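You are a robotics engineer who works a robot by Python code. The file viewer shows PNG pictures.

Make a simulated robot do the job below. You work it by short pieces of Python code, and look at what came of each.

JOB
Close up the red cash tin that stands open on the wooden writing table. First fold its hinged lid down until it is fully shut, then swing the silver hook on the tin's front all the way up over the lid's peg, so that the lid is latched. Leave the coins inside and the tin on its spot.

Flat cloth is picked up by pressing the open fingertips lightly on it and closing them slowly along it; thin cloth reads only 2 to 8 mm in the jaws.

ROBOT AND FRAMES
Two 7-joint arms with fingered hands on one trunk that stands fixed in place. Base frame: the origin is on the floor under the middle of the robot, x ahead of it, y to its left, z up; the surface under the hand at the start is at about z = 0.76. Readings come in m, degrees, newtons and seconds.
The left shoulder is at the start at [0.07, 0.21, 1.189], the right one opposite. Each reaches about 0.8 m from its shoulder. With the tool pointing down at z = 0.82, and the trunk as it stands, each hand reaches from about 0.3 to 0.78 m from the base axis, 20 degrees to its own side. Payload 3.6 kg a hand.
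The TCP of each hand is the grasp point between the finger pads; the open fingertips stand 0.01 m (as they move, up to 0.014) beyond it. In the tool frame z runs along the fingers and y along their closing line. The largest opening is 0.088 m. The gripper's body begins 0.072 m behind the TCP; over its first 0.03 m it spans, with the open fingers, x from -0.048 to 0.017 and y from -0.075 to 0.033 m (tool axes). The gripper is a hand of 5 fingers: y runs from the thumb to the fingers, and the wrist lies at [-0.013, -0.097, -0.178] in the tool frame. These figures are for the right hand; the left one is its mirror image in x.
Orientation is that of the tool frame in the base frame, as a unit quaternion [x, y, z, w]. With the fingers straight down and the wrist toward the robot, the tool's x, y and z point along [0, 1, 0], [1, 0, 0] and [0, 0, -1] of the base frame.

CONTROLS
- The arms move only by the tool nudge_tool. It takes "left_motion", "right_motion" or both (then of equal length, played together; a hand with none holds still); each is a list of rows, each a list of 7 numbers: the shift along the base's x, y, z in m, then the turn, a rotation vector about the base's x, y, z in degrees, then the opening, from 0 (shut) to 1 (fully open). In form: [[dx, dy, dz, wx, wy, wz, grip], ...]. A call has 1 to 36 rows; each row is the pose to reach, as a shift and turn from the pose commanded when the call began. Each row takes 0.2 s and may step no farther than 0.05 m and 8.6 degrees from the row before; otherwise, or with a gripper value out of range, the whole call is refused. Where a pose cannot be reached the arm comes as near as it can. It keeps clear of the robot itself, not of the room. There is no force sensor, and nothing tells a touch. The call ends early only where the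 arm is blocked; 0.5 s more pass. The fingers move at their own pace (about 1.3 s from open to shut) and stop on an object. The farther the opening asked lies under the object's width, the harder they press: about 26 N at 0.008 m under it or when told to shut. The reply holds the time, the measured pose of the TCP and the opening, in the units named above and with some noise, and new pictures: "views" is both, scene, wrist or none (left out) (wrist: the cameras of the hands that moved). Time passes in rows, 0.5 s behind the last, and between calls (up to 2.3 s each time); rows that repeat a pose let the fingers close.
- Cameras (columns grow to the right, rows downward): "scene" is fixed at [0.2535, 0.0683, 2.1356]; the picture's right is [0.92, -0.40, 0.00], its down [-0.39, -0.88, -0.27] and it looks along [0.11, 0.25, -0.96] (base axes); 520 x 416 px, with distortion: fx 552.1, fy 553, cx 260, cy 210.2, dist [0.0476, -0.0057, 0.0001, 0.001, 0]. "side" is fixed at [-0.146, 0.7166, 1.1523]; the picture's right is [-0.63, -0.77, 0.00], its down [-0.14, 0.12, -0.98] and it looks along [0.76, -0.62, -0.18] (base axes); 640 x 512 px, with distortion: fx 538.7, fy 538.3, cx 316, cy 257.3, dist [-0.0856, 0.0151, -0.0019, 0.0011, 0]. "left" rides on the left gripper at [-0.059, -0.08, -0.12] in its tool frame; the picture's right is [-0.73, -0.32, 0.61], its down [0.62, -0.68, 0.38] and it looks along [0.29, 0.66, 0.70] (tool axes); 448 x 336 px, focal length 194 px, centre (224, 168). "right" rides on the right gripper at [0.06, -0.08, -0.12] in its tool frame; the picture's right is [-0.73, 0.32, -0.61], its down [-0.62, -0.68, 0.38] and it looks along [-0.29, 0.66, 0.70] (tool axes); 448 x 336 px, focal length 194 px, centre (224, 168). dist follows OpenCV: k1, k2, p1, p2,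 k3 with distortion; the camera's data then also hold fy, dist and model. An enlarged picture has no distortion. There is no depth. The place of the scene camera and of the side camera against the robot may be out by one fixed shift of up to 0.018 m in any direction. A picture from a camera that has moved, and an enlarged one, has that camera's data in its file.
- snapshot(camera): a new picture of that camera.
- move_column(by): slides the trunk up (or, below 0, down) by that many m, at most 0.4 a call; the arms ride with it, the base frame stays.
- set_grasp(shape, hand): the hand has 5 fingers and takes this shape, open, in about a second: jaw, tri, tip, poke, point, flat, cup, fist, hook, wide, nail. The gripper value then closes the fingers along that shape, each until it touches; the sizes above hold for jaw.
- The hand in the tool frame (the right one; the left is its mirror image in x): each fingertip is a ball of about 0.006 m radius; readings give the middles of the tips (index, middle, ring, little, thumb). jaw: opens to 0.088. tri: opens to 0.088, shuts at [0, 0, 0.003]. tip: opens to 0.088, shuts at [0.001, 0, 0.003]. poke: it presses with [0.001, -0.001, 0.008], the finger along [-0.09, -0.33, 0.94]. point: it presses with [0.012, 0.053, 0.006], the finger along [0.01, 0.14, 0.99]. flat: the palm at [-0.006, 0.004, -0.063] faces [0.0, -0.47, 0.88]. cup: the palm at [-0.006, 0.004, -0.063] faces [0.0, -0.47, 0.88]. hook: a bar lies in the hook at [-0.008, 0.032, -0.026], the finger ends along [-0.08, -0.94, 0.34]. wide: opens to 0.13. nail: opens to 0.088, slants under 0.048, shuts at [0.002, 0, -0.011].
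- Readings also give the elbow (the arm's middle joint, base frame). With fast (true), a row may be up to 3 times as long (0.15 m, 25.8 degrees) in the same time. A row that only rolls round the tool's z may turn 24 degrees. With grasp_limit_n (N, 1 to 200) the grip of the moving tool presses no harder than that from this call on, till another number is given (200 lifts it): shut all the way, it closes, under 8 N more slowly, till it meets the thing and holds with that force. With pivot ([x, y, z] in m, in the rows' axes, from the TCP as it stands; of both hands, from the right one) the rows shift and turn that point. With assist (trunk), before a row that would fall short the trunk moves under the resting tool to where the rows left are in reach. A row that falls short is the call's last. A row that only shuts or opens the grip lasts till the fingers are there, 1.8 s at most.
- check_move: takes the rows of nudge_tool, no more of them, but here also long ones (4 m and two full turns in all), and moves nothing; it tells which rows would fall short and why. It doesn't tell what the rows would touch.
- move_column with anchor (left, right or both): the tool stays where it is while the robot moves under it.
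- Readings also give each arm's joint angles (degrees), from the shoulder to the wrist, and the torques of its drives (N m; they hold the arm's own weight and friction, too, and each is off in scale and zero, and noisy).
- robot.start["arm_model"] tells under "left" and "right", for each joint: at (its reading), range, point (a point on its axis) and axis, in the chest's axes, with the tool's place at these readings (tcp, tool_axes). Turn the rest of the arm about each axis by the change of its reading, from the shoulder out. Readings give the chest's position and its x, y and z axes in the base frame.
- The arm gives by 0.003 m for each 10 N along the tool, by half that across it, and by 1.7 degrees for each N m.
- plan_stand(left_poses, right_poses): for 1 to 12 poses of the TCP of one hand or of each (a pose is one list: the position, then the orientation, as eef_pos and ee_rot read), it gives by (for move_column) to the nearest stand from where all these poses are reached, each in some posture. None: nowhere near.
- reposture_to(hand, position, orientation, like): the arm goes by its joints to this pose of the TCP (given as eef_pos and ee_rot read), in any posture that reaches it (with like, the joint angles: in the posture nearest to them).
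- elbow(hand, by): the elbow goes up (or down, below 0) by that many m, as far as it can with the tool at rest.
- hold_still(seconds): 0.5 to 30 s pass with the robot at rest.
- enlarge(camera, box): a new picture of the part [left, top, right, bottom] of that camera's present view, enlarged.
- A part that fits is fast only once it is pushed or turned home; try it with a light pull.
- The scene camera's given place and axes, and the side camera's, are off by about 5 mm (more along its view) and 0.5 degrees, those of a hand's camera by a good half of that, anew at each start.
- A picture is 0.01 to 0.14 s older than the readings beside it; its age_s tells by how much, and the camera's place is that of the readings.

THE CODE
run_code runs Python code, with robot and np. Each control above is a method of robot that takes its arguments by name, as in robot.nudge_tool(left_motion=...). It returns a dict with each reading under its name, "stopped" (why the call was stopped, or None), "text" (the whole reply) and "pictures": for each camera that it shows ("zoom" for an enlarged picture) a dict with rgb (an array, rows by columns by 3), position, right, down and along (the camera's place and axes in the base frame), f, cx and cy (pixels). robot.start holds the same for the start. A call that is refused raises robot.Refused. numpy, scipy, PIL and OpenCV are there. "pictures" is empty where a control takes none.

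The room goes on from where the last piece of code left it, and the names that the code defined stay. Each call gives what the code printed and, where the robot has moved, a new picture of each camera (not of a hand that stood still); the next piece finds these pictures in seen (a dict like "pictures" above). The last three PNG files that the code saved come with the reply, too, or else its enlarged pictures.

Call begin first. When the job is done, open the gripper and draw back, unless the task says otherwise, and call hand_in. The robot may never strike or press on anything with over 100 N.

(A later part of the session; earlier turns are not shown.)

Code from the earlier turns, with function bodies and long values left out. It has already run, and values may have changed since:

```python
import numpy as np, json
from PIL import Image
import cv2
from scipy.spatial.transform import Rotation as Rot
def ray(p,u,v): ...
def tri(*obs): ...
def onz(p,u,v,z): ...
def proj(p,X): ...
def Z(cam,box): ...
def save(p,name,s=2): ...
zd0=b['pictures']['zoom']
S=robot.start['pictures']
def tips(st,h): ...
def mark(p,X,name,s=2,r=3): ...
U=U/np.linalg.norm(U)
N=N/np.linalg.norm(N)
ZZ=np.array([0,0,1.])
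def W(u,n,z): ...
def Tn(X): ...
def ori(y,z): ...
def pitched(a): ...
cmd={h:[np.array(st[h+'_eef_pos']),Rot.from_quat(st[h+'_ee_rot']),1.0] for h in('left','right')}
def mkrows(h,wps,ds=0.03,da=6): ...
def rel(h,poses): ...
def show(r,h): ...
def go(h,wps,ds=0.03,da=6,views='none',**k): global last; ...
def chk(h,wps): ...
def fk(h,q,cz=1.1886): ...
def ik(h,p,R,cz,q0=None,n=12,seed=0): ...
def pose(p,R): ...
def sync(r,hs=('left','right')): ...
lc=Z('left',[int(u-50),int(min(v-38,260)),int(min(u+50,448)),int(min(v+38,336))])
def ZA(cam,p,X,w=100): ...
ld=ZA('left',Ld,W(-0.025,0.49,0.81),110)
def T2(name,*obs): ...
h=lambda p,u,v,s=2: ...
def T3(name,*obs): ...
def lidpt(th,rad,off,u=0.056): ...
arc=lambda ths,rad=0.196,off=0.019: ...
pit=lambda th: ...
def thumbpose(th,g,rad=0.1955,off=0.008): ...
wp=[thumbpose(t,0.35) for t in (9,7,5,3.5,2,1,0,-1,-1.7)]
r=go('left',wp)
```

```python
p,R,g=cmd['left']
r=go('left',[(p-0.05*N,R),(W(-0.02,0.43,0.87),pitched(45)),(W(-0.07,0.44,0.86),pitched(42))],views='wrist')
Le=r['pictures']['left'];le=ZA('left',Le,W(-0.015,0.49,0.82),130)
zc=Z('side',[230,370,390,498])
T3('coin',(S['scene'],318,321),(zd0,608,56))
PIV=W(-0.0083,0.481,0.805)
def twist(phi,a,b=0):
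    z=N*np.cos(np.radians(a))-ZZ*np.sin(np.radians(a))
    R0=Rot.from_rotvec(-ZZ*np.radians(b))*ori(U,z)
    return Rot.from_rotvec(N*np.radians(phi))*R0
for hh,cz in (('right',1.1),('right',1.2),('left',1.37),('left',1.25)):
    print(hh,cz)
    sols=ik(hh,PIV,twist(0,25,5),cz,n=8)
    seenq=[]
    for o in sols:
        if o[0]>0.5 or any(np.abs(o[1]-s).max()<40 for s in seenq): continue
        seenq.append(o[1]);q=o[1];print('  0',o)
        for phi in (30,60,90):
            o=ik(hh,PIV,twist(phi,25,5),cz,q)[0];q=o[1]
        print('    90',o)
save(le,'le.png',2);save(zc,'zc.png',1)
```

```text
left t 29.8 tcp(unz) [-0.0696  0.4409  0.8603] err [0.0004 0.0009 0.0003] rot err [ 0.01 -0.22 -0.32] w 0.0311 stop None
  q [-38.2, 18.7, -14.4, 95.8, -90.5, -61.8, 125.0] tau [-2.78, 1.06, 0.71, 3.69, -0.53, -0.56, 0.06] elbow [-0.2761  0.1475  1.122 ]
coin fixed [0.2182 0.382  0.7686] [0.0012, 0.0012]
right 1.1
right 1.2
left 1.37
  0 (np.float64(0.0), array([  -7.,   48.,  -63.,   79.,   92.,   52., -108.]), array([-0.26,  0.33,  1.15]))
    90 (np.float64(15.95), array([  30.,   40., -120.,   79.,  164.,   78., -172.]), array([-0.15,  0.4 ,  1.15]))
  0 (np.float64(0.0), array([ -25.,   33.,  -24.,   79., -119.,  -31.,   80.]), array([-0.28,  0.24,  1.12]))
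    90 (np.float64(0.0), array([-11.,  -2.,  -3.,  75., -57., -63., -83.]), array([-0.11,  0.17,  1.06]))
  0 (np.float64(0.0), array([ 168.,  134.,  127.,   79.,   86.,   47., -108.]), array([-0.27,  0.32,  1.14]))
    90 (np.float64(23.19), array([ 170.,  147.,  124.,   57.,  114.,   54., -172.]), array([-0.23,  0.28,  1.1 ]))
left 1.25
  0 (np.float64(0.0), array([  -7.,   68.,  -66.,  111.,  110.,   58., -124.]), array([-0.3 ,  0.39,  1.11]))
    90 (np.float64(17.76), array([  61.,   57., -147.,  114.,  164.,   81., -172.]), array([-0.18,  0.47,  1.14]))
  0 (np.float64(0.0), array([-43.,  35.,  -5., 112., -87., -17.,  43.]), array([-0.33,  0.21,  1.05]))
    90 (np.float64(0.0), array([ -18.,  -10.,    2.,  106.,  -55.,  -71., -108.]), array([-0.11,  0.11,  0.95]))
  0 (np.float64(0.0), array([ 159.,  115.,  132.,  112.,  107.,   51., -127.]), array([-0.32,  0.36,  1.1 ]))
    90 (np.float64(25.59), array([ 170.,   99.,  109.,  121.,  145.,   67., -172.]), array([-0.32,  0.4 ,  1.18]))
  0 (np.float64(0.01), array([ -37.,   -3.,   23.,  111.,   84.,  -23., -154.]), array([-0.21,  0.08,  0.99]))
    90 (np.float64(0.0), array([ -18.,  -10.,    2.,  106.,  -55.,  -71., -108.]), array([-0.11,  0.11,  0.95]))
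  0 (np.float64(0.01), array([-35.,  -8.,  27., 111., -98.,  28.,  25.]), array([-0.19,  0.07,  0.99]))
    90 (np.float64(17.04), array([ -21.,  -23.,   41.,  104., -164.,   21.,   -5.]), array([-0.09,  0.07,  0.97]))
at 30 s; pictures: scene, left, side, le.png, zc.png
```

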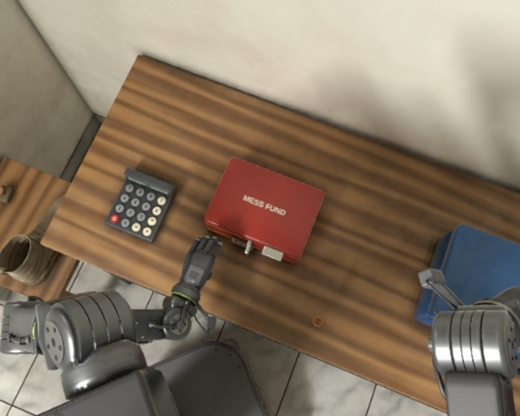

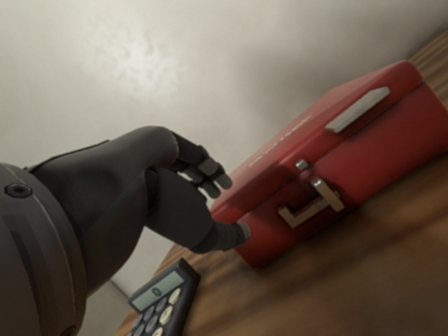

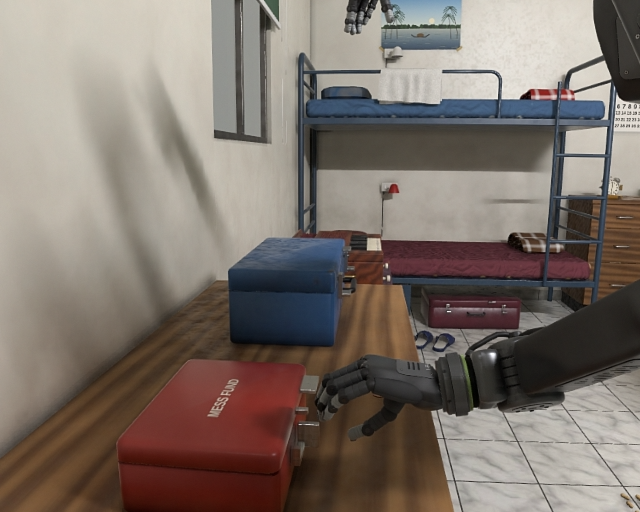

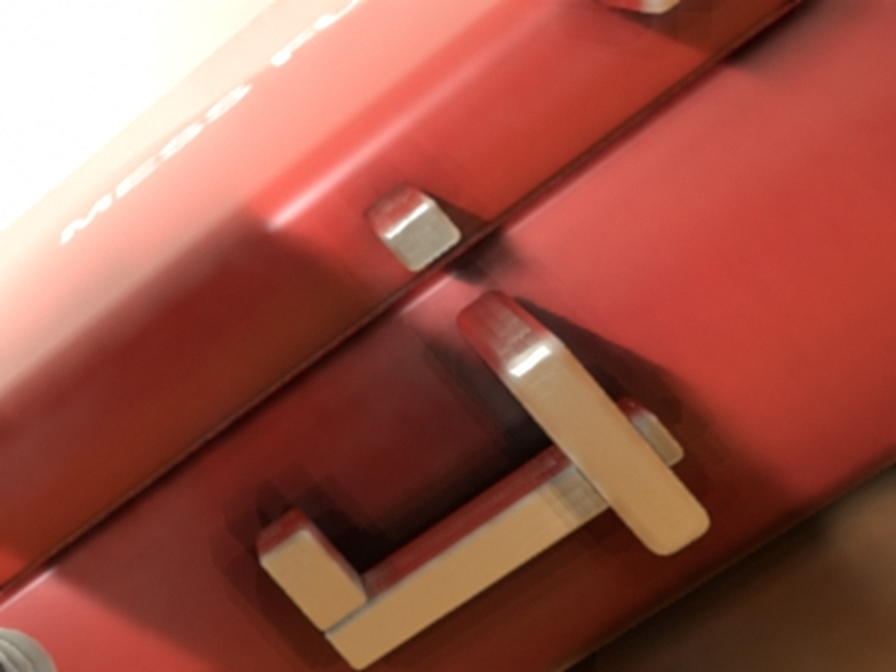

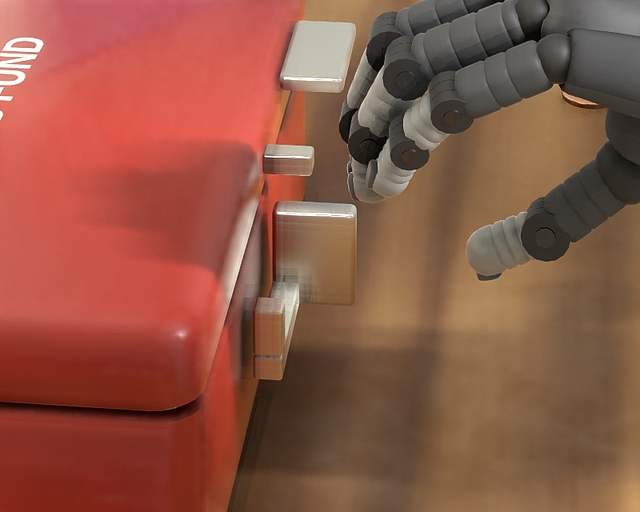

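```python
AIR=W(-0.0083,0.44,0.89)
wp=[(W(-0.04,0.43,0.90),pitched(42)),(AIR,twist(0,25,10))]
chk('left',wp+[(AIR,twist(p,25,10)) for p in (30,60,95)])
r=go('left',wp)
r=robot.set_grasp(shape='tri',hand='left');cmd['left'][2]=1.0;print(r['left_fingertips'])
r=go('left',[(AIR,twist(0,25,10),0.1)])
print(r['left_fingertips'],Tn(tips(r,'left')))
Z('side',[290,290,490,450]);Z('scene',[170,220,300,324])
```

```text
every row is in reach
left fingertips at the last pose, as now bent (base frame): [[0.302, 0.316, 0.87], [0.315, 0.311, 0.868], [0.327, 0.303, 0.865], [0.335, 0.289, 0.863], [0.315, 0.317, 0.912]]
left t 34.0 tcp(unz) [-0.0075  0.4396  0.8892] err [ 0.0008 -0.0004 -0.0008] rot err [ 0.21 -0.04 -0.08] w 0.0311 stop None
  q [-40.9, 42.8, -20.1, 105.9, -100.7, -29.7, 58.5] tau [-1.7, 4.28, 1.95, 3.98, -0.12, -0.51, 0.02] elbow [-0.3358  0.2416  1.1755]
[[-0.0073, 0.048, 0.0028], [0.0069, 0.0497, 0.0032], [0.0217, -0.0054, -0.0426], [0.0311, -0.007, -0.0469], [0.0006, -0.0503, 0.0005]]
left t 36.7 tcp(unz) [-0.0072  0.4398  0.8894] err [ 0.0011 -0.0002 -0.0006] rot err [ 0.07 -0.11  0.13] w 0.0084 stop None
  q [-40.9, 42.8, -20.0, 105.9, -100.5, -29.6, 58.4] tau [-1.31, 3.9, 1.81, 3.75, -0.14, -0.52, 0.03] elbow [-0.3358  0.2416  1.1755]
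[[-0.0067, 0.0115, 0.0038], [0.0073, 0.0111, 0.0031], [0.0216, -0.0061, -0.0468], [0.0297, -0.0075, -0.0517], [-0.001, -0.0106, 0.0029]] [[ 0.0042  0.4384  0.8817]
 [ 0.0047  0.4437  0.8947]
 [-0.019   0.408   0.9287]
 [-0.0206  0.4072  0.9381]
 [-0.0173  0.4438  0.8873]]
at 37 s; pictures: scene, left, side, 069_zoom.png, 070_zoom.png
```

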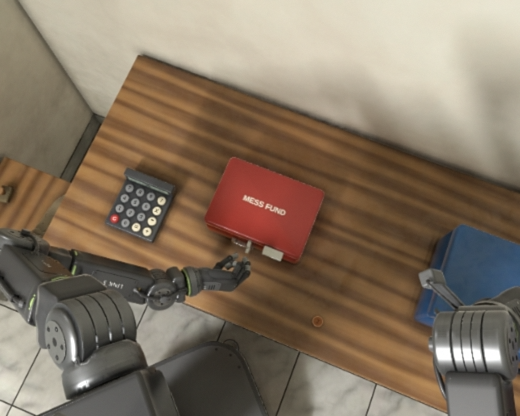

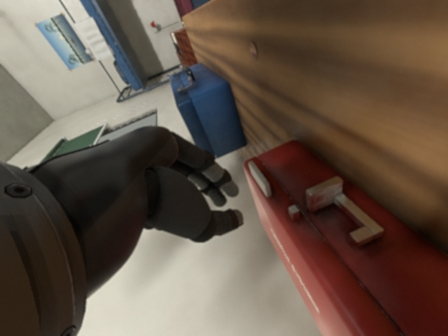

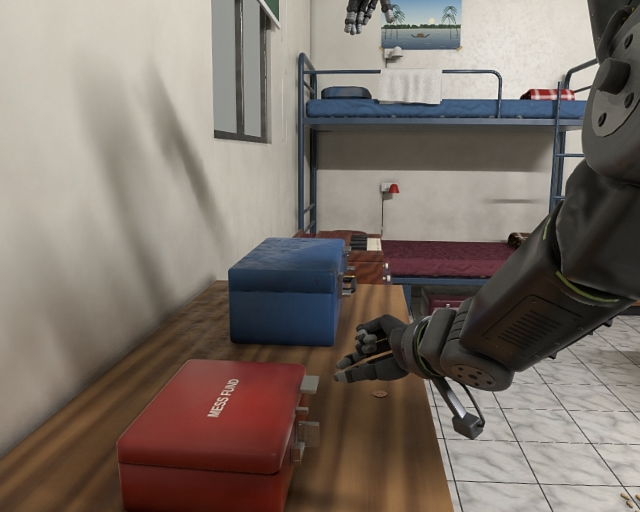

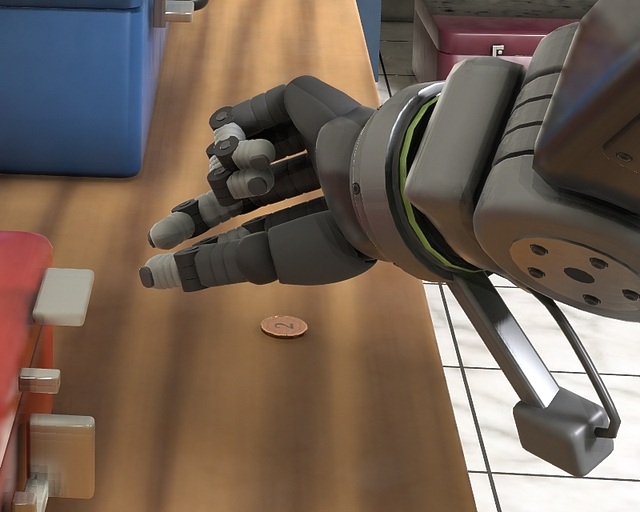

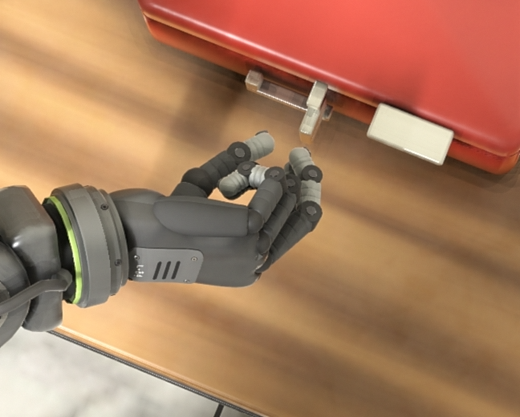

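```python
def onu(p,px,py,u):
    o,d=ray(p,px,py);return Tn(o+d*(u-o@U)/(d@U))
zz=Z('side',[290,290,490,450])
print('cam bottom',onu(zz,580,478,-0.12),'thumb',onu(zz,160,272,-0.024))
Lf=robot.snapshot(camera='left')['pictures']['left'];lf=ZA('left',Lf,W(-0.02,0.49,0.815),130)
r=go('left',[(AIR,twist(p,25,10)) for p in (30,60,92)])
print(r['left_fingertips'],Tn(tips(r,'left')))
zz2=Z('side',[290,290,490,450]);zz3=Z('scene',[190,220,320,324])
```

```text
cam bottom [-0.12    0.295   0.8782] thumb [-0.024  0.433  0.899]
left t 40.3 tcp(unz) [-0.0073  0.4378  0.8895] err [ 0.001  -0.0022 -0.0005] rot err [-0.15  0.27  0.25] w 0.0078 stop None
  q [-20.2, -1.5, -9.4, 103.3, -50.2, -81.3, -98.3] tau [2.49, -1.75, -0.75, 4.54, -0.43, -0.18, 0.01] elbow [-0.148   0.1326  1.0731]
[[-0.0074, 0.0101, 0.0042], [0.0073, 0.0111, 0.0031], [0.0216, -0.0061, -0.0468], [0.0297, -0.0075, -0.0517], [-0.001, -0.0106, 0.0029]] [[-0.0162  0.4366  0.8798]
 [-0.0025  0.4416  0.8773]
 [ 0.0326  0.4063  0.8998]
 [ 0.0421  0.4055  0.901 ]
 [-0.0091  0.4418  0.8996]]
at 40 s; pictures: scene, left, side, 074_zoom.png, 076_zoom.png, 077_zoom.png
```

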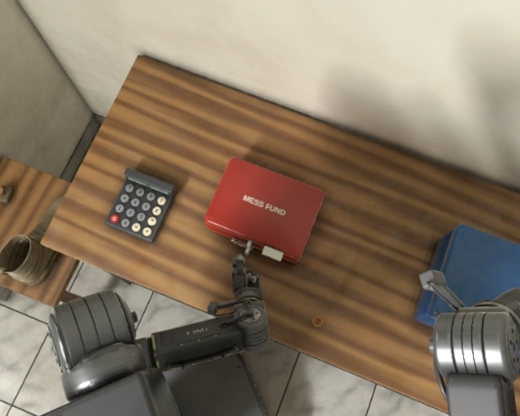

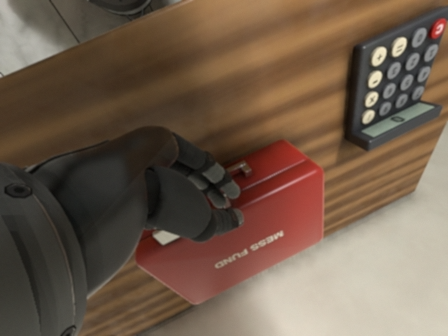

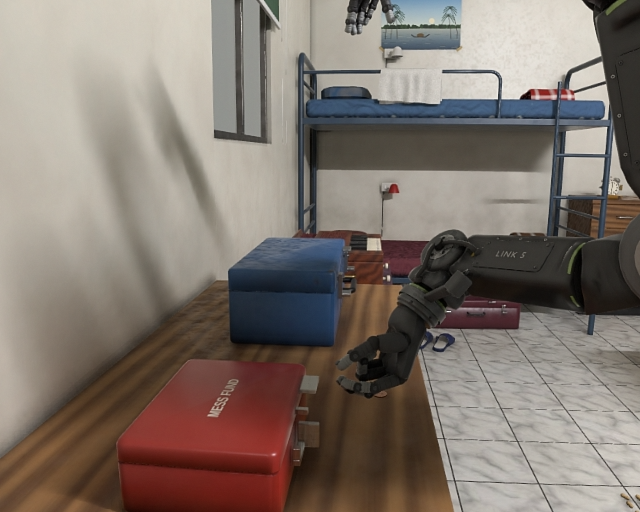

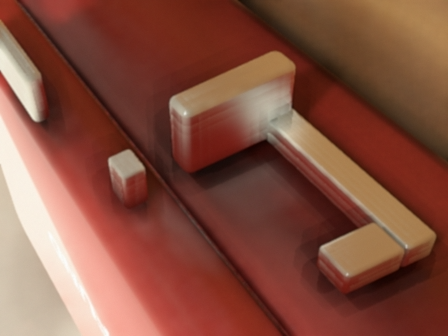

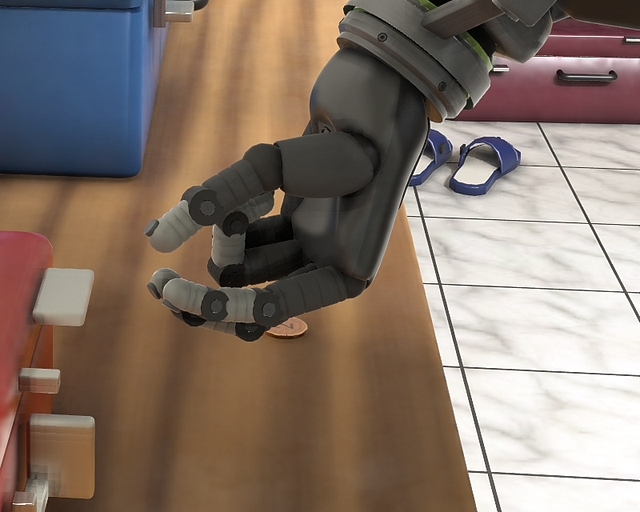

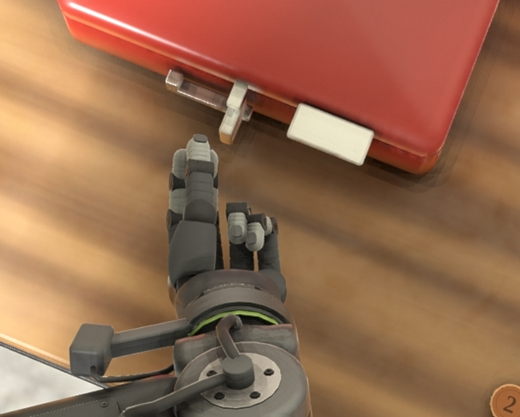

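```python
T2('wing front top L',h(lc,497,362),h(ld,650,275),h(le,508,376),(lf,186,118))
T2('wing front bot L',h(lc,650,512),h(ld,772,471),h(le,664,560),(lf,297,66))
T2('wing front top L e,f',h(le,508,376),(lf,186,118))
T2('wing front bot L e,f',h(le,664,560),(lf,297,66))
T2('wing front top R e,f',h(le,555,338),(lf,168,98))
T2('arm end bot front',h(lc,345,585),h(ld,296,603),h(le,360,670),(lf,438,236))
T2('peg top L',h(le,384,238),(lf,124,179))
T2('peg bot L',h(le,414,273),(lf,145,169))
T2('peg top R',h(le,428,200),(lf,108,159))
print(onu(zz2,250,341,0.0),onu(zz2,163,283,-0.0095))
r=go('left',[(AIR,twist(p,25,10)) for p in (60,30,0)]+[(AIR,twist(0,25,8),0.3)])
print(r['left_fingertips'])
PIV=W(-0.0083,0.478,0.805)
chk('left',[(W(-0.0083,0.44,0.81),twist(0,25,8)),(PIV,twist(0,25,8))]+[(PIV,twist(p,25,8)) for p in (30,60,95)]);
```

```text
wing front top L [-0.0119  0.4718  0.8205] [0.0016, 0.0015, 0.0006, 0.0008]
wing front bot L [-0.0119  0.4722  0.7884] [0.0011, 0.0018, 0.0009, 0.0003]
wing front top L e,f [-0.0122  0.4717  0.8207] [0.0006, 0.0006]
wing front bot L e,f [-0.0123  0.471   0.7888] [0.0004, 0.0004]
wing front top R e,f [-0.005   0.4708  0.8213] [0.0003, 0.0003]
arm end bot front [-0.0555  0.4893  0.788 ] [0.0011, 0.0017, 0.0006, 0.0002]
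peg top L [-0.0128  0.4849  0.8402] [0.0004, 0.0004]
peg bot L [-0.0128  0.4847  0.8339] [0.0004, 0.0004]
peg top R [-0.0054  0.4846  0.8407] [0.0002, 0.0002]
[0.     0.3991 0.8618] [-0.0095  0.4327  0.8884]
left t 44.2 tcp(unz) [-0.0087  0.4383  0.8918] err [-0.0004 -0.0017  0.0018] rot err [-0.1  -0.01  0.11] w 0.0247 stop None
  q [-45.0, 14.9, 4.3, 106.3, -5.7, 8.8, -54.5] tau [-2.36, 1.09, 1.55, 4.7, 0.08, 0.57, -0.02] elbow [-0.2893  0.1175  1.1422]
[[-0.007, 0.0183, 0.0044], [0.0069, 0.0188, 0.0029], [0.0216, -0.0061, -0.0468], [0.0297, -0.0075, -0.0517], [-0.0005, -0.0198, 0.0032]]
every row is in reach
left fingertips at the last pose, as now bent (base frame): [[0.329, 0.345, 0.787], [0.341, 0.339, 0.785], [0.341, 0.288, 0.812], [0.348, 0.28, 0.812], [0.341, 0.343, 0.825]]
at 44 s; pictures: scene, left, side
```

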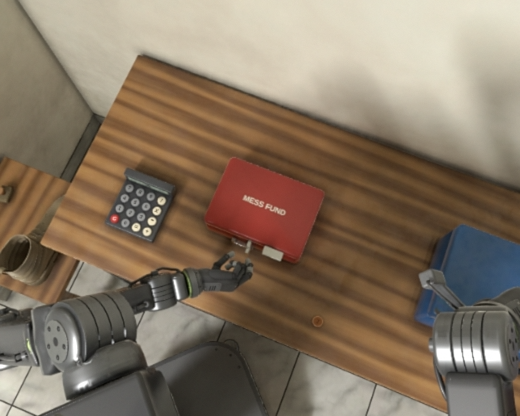

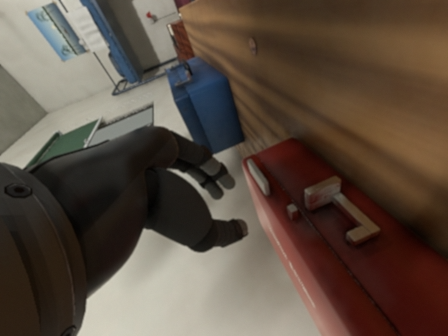

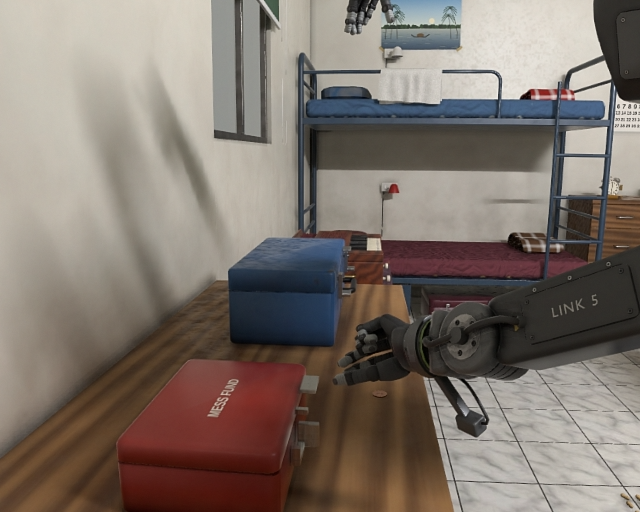

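```python
C=W(-0.0085,0.4812,0.8052)
def tw(phi,g=None,back=0,a=25,b=8):
    R=twist(phi,a,b);return (C-back*N-R.apply([0,0,0.003]),R,g)
r=go('left',[tw(0,0.3,0.04),tw(0,0.3,0.022)],ds=0.02)
print(r['left_fingertips'],Tn(tips(r,'left')))
Z('side',[260,380,400,492]);Z('scene',[205,220,285,284]);Z('left',[180,130,340,250])
```

```text
left t 45.8 tcp(unz) [-0.0097  0.4578  0.8058] err [-0.0008  0.0013 -0.0007] rot err [-0.1  -0.01  0.11] w 0.0247 stop None
  q [-32.7, 13.4, 2.4, 81.9, -7.2, 21.6, -55.2] tau [-1.81, 2.35, 1.18, 4.03, 0.21, 0.56, 0.05] elbow [-0.2479  0.1512  1.101 ]
[[-0.0071, 0.0201, 0.0043], [0.0069, 0.0188, 0.0029], [0.0216, -0.0061, -0.0468], [0.0297, -0.0075, -0.0517], [-0.0005, -0.0198, 0.0032]] [[ 0.0104  0.4559  0.7976]
 [ 0.0097  0.4607  0.8108]
 [-0.0203  0.4257  0.8452]
 [-0.0218  0.4249  0.8546]
 [-0.0289  0.4631  0.804 ]]
at 46 s; pictures: scene, left, side, 083_zoom.png, 084_zoom.png, 085_zoom.png
```

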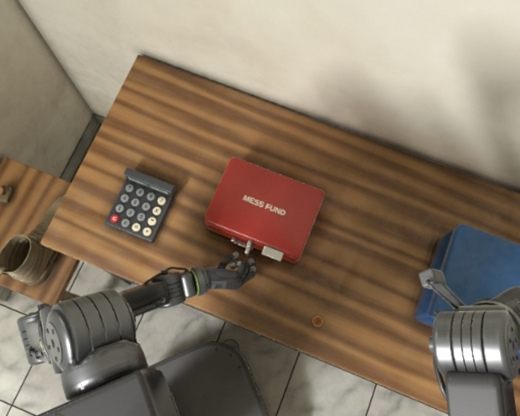

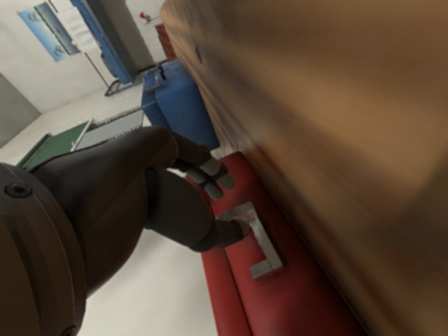

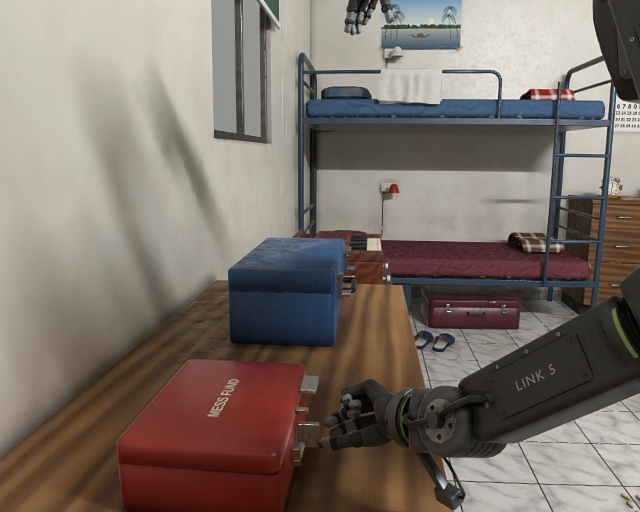

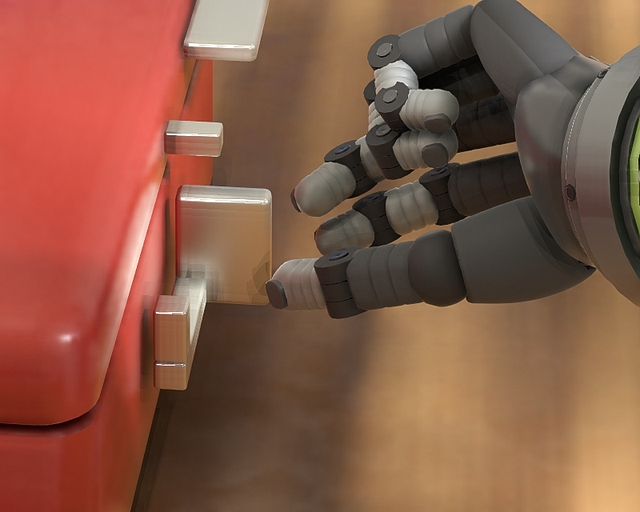

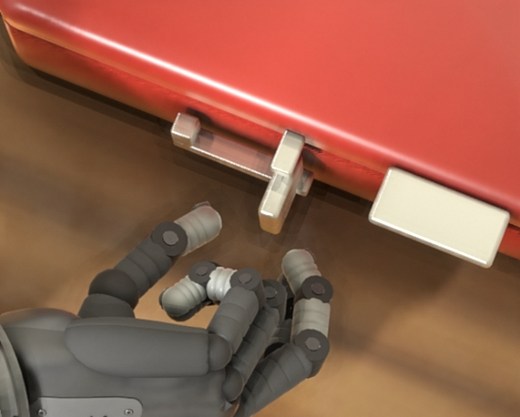

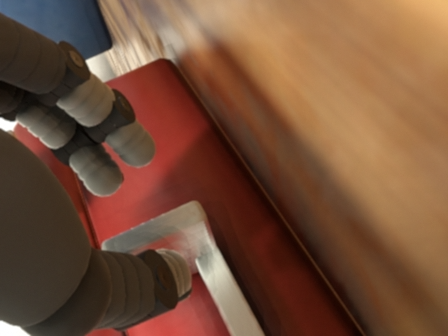

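```python
r=go('left',[tw(0,0.3,0.0),tw(0,0.3,0.0)],ds=0.008)
print(Tn(tips(r,'left')))
Z('side',[260,380,400,492])
r=go('left',[tw(0,0.0),tw(0,0.0),tw(0,0.0)],grasp_limit_n=12)
print(r['left_fingertips'],Tn(tips(r,'left')))
Z('side',[260,380,400,492]);Z('scene',[205,220,285,284])
```

```text
left t 46.8 tcp(unz) [-0.0094  0.4786  0.8069] err [-0.0005  0.      0.0004] rot err [-0.1  -0.01  0.11] w 0.0247 stop None
  q [-30.3, 15.7, 2.1, 79.9, -6.7, 21.1, -53.4] tau [-0.14, 2.9, 1.37, 3.58, 0.2, 0.53, 0.06] elbow [-0.2479  0.1671  1.0996]
[[ 0.0106  0.4767  0.7987]
 [ 0.01    0.4815  0.8119]
 [-0.02    0.4465  0.8463]
 [-0.0215  0.4457  0.8557]
 [-0.0286  0.4839  0.8051]]
left t 48.9 tcp(unz) [-0.0086  0.4785  0.807 ] err [ 0.0003 -0.      0.0005] rot err [-0.08  0.05  0.02] w 0.002 stop None
  q [-30.2, 15.7, 2.0, 79.9, -6.7, 21.1, -53.4] tau [-1.34, 3.65, 2.63, 3.35, 0.27, 0.53, -0.05] elbow [-0.2479  0.1671  1.0996]
[[-0.0069, 0.0076, 0.004], [0.0078, 0.0069, 0.0038], [0.0194, -0.0057, -0.0515], [0.0305, -0.0061, -0.0565], [-0.0003, -0.0078, 0.0014]] [[-0.001   0.4781  0.7991]
 [-0.0008  0.4842  0.8124]
 [-0.0196  0.4412  0.8464]
 [-0.0199  0.4415  0.8586]
 [-0.0162  0.4807  0.8061]]
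at 49 s; pictures: scene, left, side, 088_zoom.png, 090_zoom.png, 091_zoom.png
```

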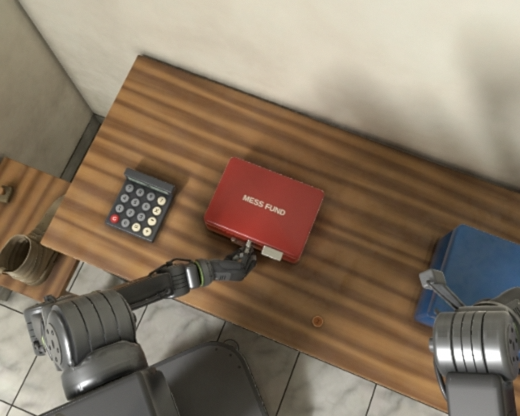

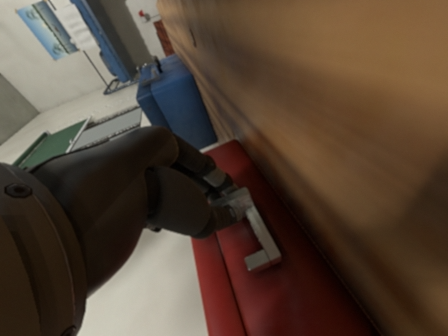

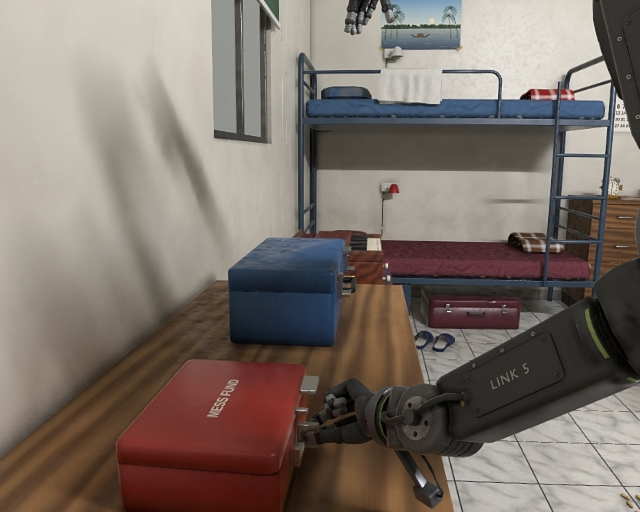

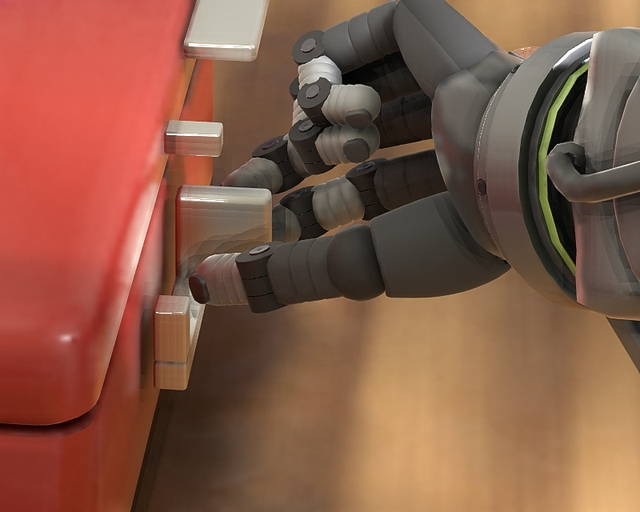

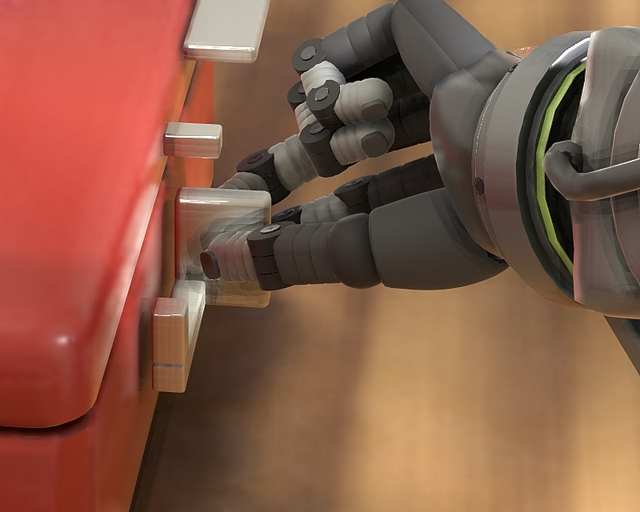

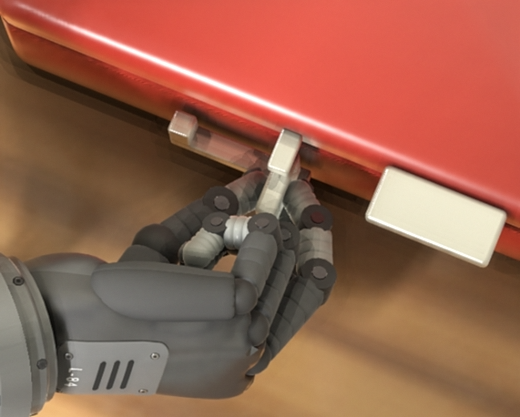

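```python
r=go('left',[tw(p,0.0) for p in np.arange(3.5,36,3.5)])
print(r['left_fingertips'],Tn(tips(r,'left')))
Z('side',[260,380,400,492]);Z('scene',[205,220,285,284]);Z('left',[170,150,330,290])
```

```text
left t 51.4 tcp(unz) [-0.008   0.4789  0.8068] err [0.     0.0004 0.0003] rot err [ 0.03 -0.24  0.17] w 0.0013 stop None
  q [-29.1, 12.1, -0.4, 94.5, -19.8, -21.5, -66.0] tau [1.03, 1.86, 1.89, 4.95, -0.27, 0.41, -0.11] elbow [-0.2298  0.1559  1.0929]
[[-0.0069, 0.0076, 0.004], [0.0078, 0.0069, 0.0038], [0.0203, -0.0039, -0.0551], [0.0317, -0.0054, -0.0588], [-0.0003, -0.0078, 0.0014]] [[-0.0063  0.4786  0.7959]
 [ 0.0014  0.4847  0.8069]
 [ 0.0079  0.4385  0.8465]
 [ 0.0137  0.4402  0.857 ]
 [-0.0148  0.4811  0.8104]]
at 51 s; pictures: scene, left, side, 094_zoom.png, 095_zoom.png, 096_zoom.png
```

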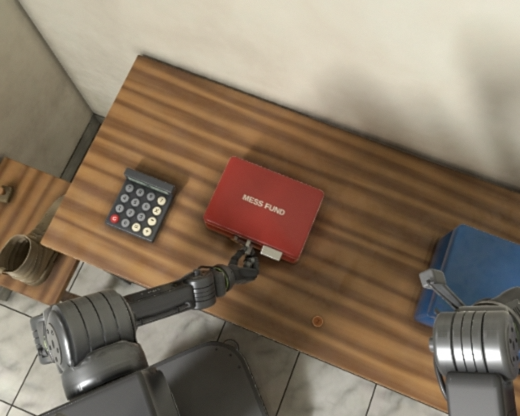

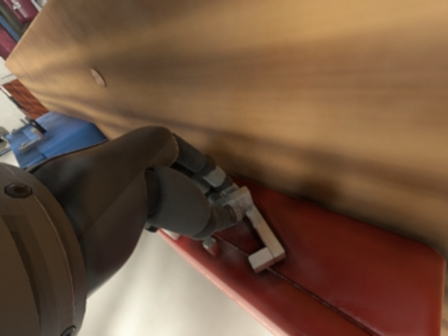

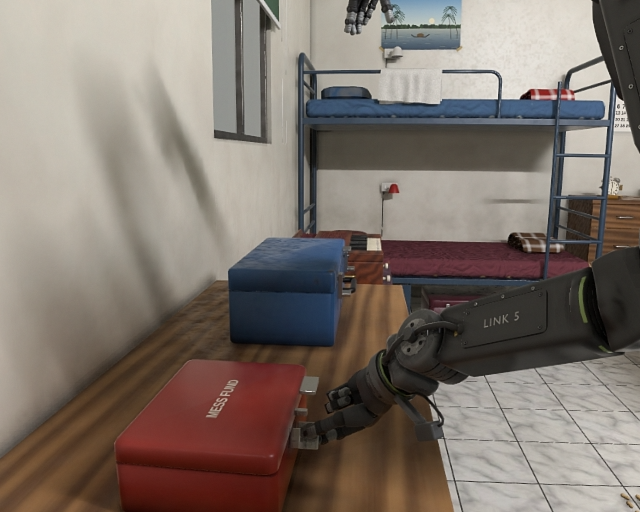

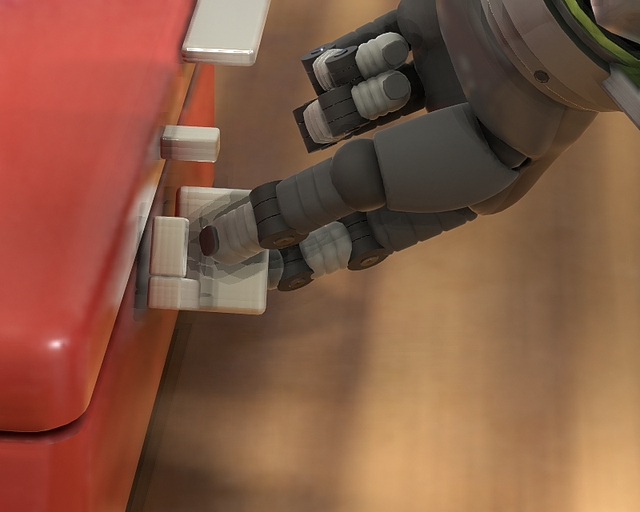

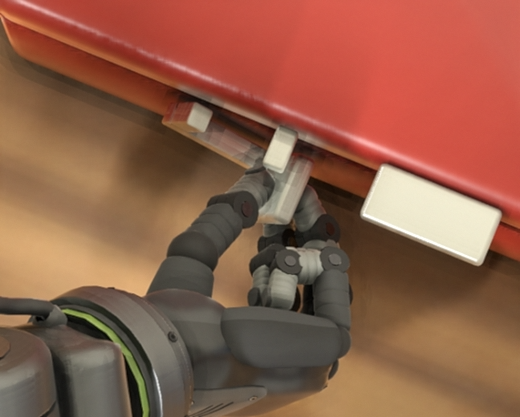

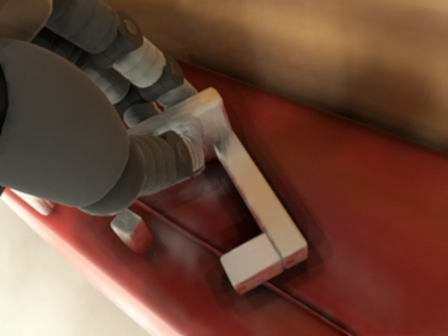

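```python
def tw2(phi,g=0.0,back=0):
    p,R,g=tw(phi,g,back);f=np.radians(phi)
    return (p+0.002*(np.sin(f)*U-(1-np.cos(f))*ZZ),R,g)
r=go('left',[tw2(p) for p in np.linspace(38,75,12)])
print(r['left_fingertips'],Tn(tips(r,'left')))
Z('side',[260,380,400,492]);Z('scene',[205,220,285,284]);Z('left',[170,150,330,290])
```

```text
left t 54.2 tcp(unz) [-0.0062  0.4784  0.8047] err [-0.0008 -0.0001  0.0003] rot err [-0.08 -0.23 -0.14] w 0.0012 stop None
  q [-15.4, 11.3, -14.4, 87.3, -36.7, -62.6, -74.1] tau [4.36, 0.68, 0.68, 5.09, -0.81, -0.02, -0.13] elbow [-0.1742  0.1955  1.073 ]
[[-0.0069, 0.0076, 0.004], [0.0067, 0.0069, 0.0033], [0.0203, -0.0039, -0.0551], [0.0317, -0.0054, -0.0588], [0.0017, -0.0079, 0.002]] [[-0.0119  0.478   0.7953]
 [ 0.0003  0.4832  0.7985]
 [ 0.0314  0.4379  0.825 ]
 [ 0.0425  0.4396  0.8293]
 [-0.0075  0.482   0.8121]]
at 54 s; pictures: scene, left, side, 099_zoom.png, 100_zoom.png, 101_zoom.png
```

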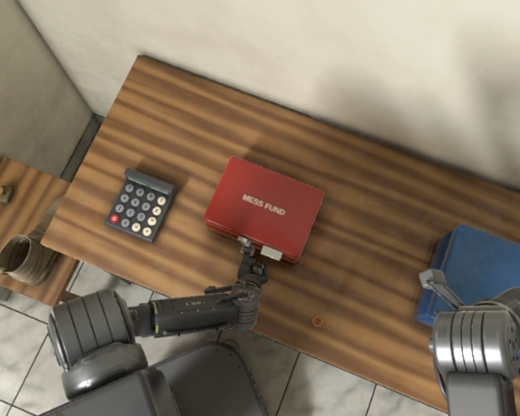

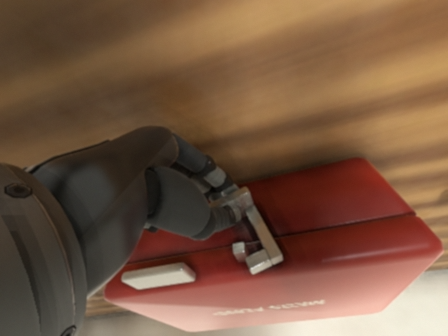

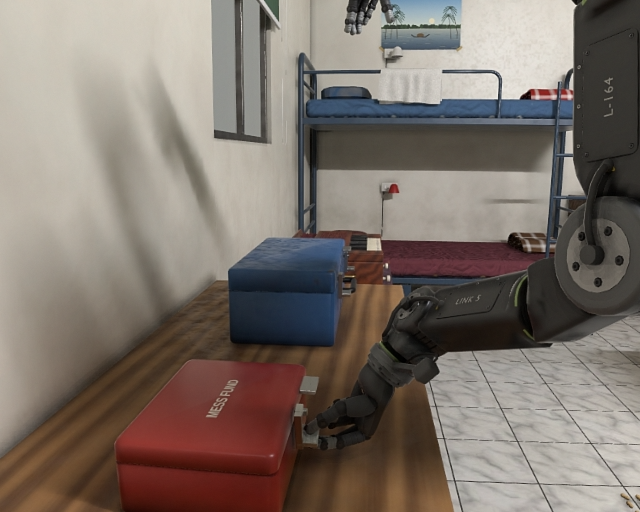

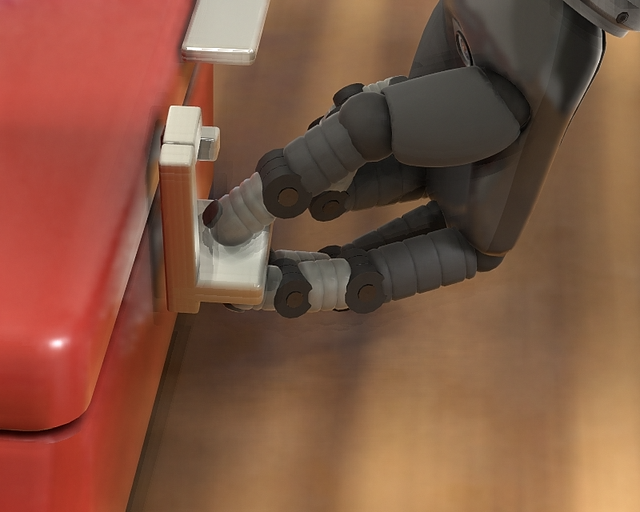

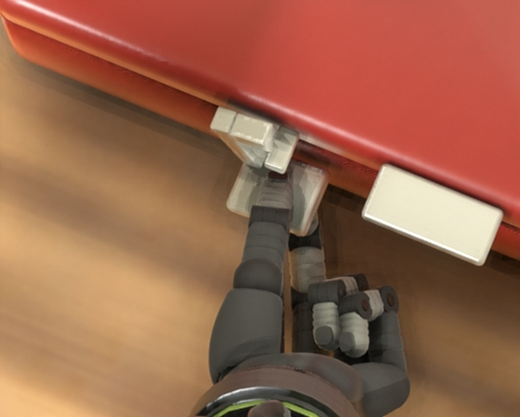

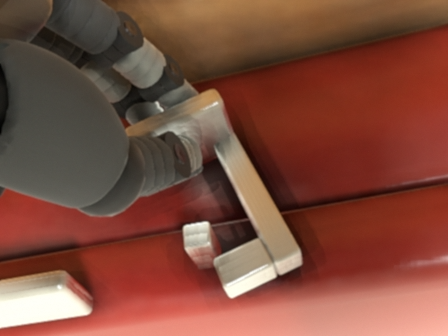

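```python
def onn(p,px,py,n):
    o,d=ray(p,px,py);return Tn(o+d*(n-o@N)/(d@N))
def frontview(p,name,n=0.488,u0=-0.06,u1=0.04,z0=0.775,z1=0.865,s=8000):
    uu,zz=np.meshgrid(np.arange(u0,u1,1/s),np.arange(z1,z0,-1/s))
    X=uu[...,None]*U+n*N+zz[...,None]*ZZ-np.array(p['position'])
    d=X@p['along'];mx=p['cx']+p['f']*(X@p['right'])/d;my=p['cy']+p['f']*(X@p['down'])/d
    im=cv2.remap(np.asarray(p['rgb']).astype(np.uint8),mx.astype('f'),my.astype('f'),cv2.INTER_CUBIC)
    Image.fromarray(im).save(name)
r=go('left',[tw2(p) for p in np.linspace(77.5,90,6)])
print(r['left_fingertips'],Tn(tips(r,'left')))
a1=Z('side',[260,380,400,492]);a2=Z('scene',[205,220,285,284]);a3=Z('left',[180,170,320,290])
frontview(a3,'fv.png');save(a1,'a1.png',1);save(a2,'a2.png',1)
```

```text
left t 55.7 tcp(unz) [-0.0048  0.4786  0.8025] err [ 0.0004  0.     -0.0011] rot err [ 0.06 -0.18 -0.17] w 0.0012 stop None
  q [-9.2, 8.3, -17.4, 78.0, -43.2, -72.8, -78.3] tau [5.86, -0.66, -0.31, 5.16, -0.88, -0.13, -0.13] elbow [-0.1437  0.2062  1.0667]
[[-0.0069, 0.0076, 0.004], [0.0067, 0.0069, 0.0033], [0.0203, -0.0039, -0.0551], [0.0317, -0.0054, -0.0588], [0.0017, -0.0079, 0.002]] [[-0.0127  0.4782  0.7948]
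 [-0.0001  0.4833  0.7949]
 [ 0.0367  0.438   0.8122]
 [ 0.0486  0.4396  0.8135]
 [-0.0041  0.4821  0.81  ]]
at 56 s; pictures: scene, left, side, fv.png, a1.png, a2.png
```

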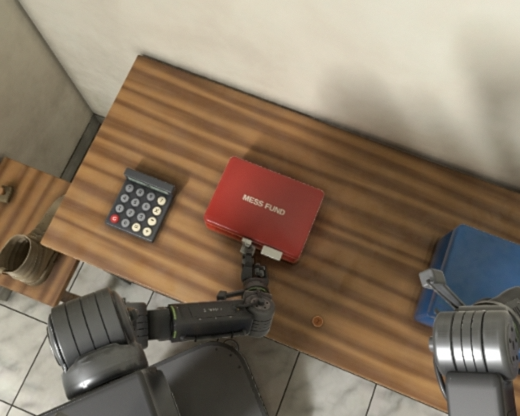

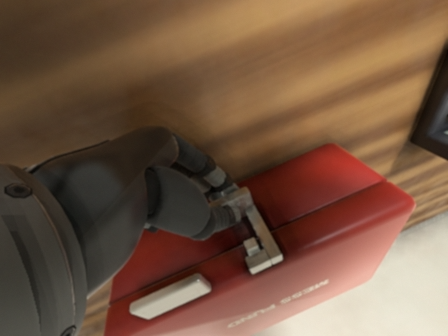

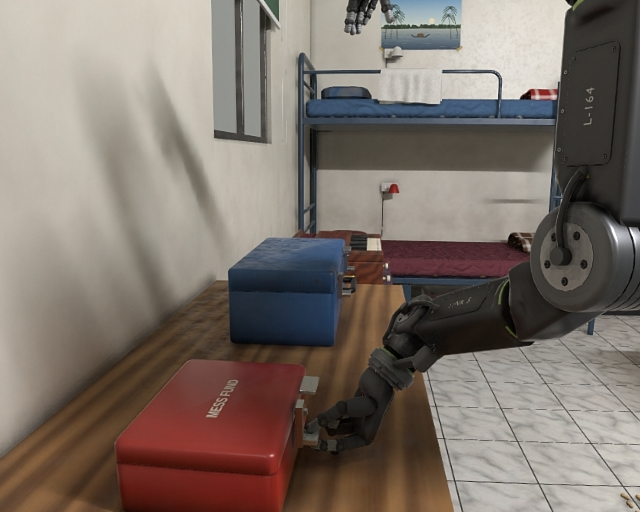

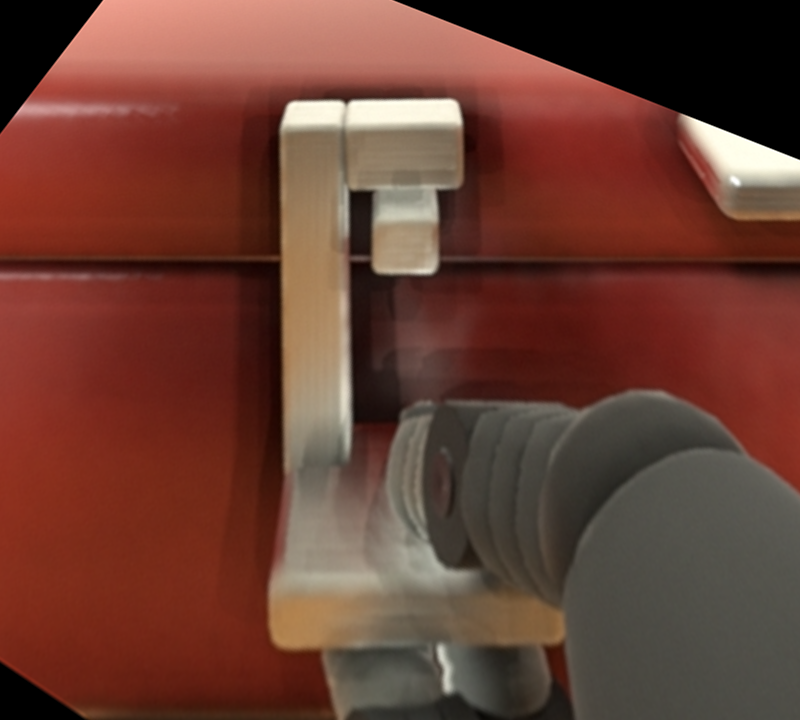

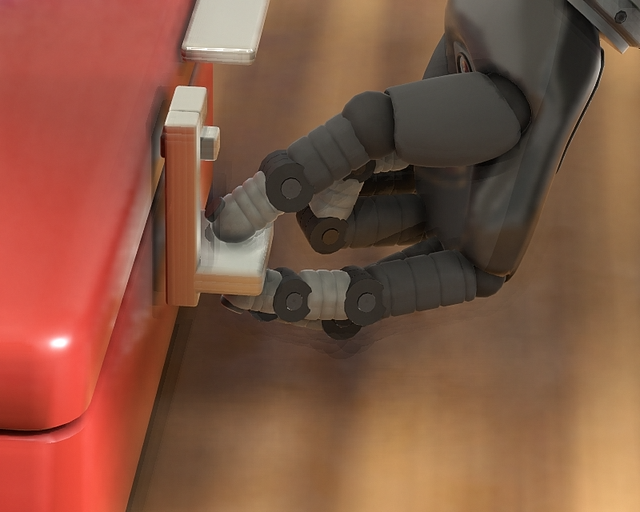

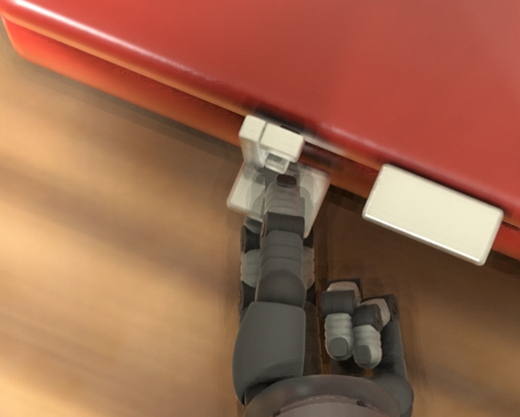

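```python
r=go('left',[tw2(p) for p in (91.5,93,94,94)])
print(r['left_fingertips'],Tn(tips(r,'left')))
a1=Z('side',[260,380,400,492]);a2=Z('scene',[205,220,285,284]);a3=Z('left',[180,170,320,290])
frontview(a3,'fv.png');save(a1,'a1.png',1);save(a2,'a2.png',1)
```

```text
left t 56.5 tcp(unz) [-0.0048  0.4787  0.8024] err [ 0.0004  0.0002 -0.0009] rot err [-0.02 -0.14 -0.05] w 0.0014 stop None
  q [-7.3, 7.5, -18.1, 74.8, -44.6, -75.3, -79.5] tau [6.01, 0.02, 0.27, 4.87, -1.02, -0.43, -0.11] elbow [-0.1317  0.2088  1.0643]
[[-0.0076, 0.0084, 0.0052], [0.0077, 0.0071, 0.0032], [0.0203, -0.0039, -0.0551], [0.0317, -0.0054, -0.0588], [0.0017, -0.0079, 0.002]] [[-0.0144  0.479   0.7945]
 [ 0.0003  0.4838  0.7941]
 [ 0.0374  0.4382  0.8092]
 [ 0.0494  0.4399  0.8097]
 [-0.0036  0.4823  0.8098]]
at 57 s; pictures: scene, left, side, fv.png, a1.png, a2.png
```

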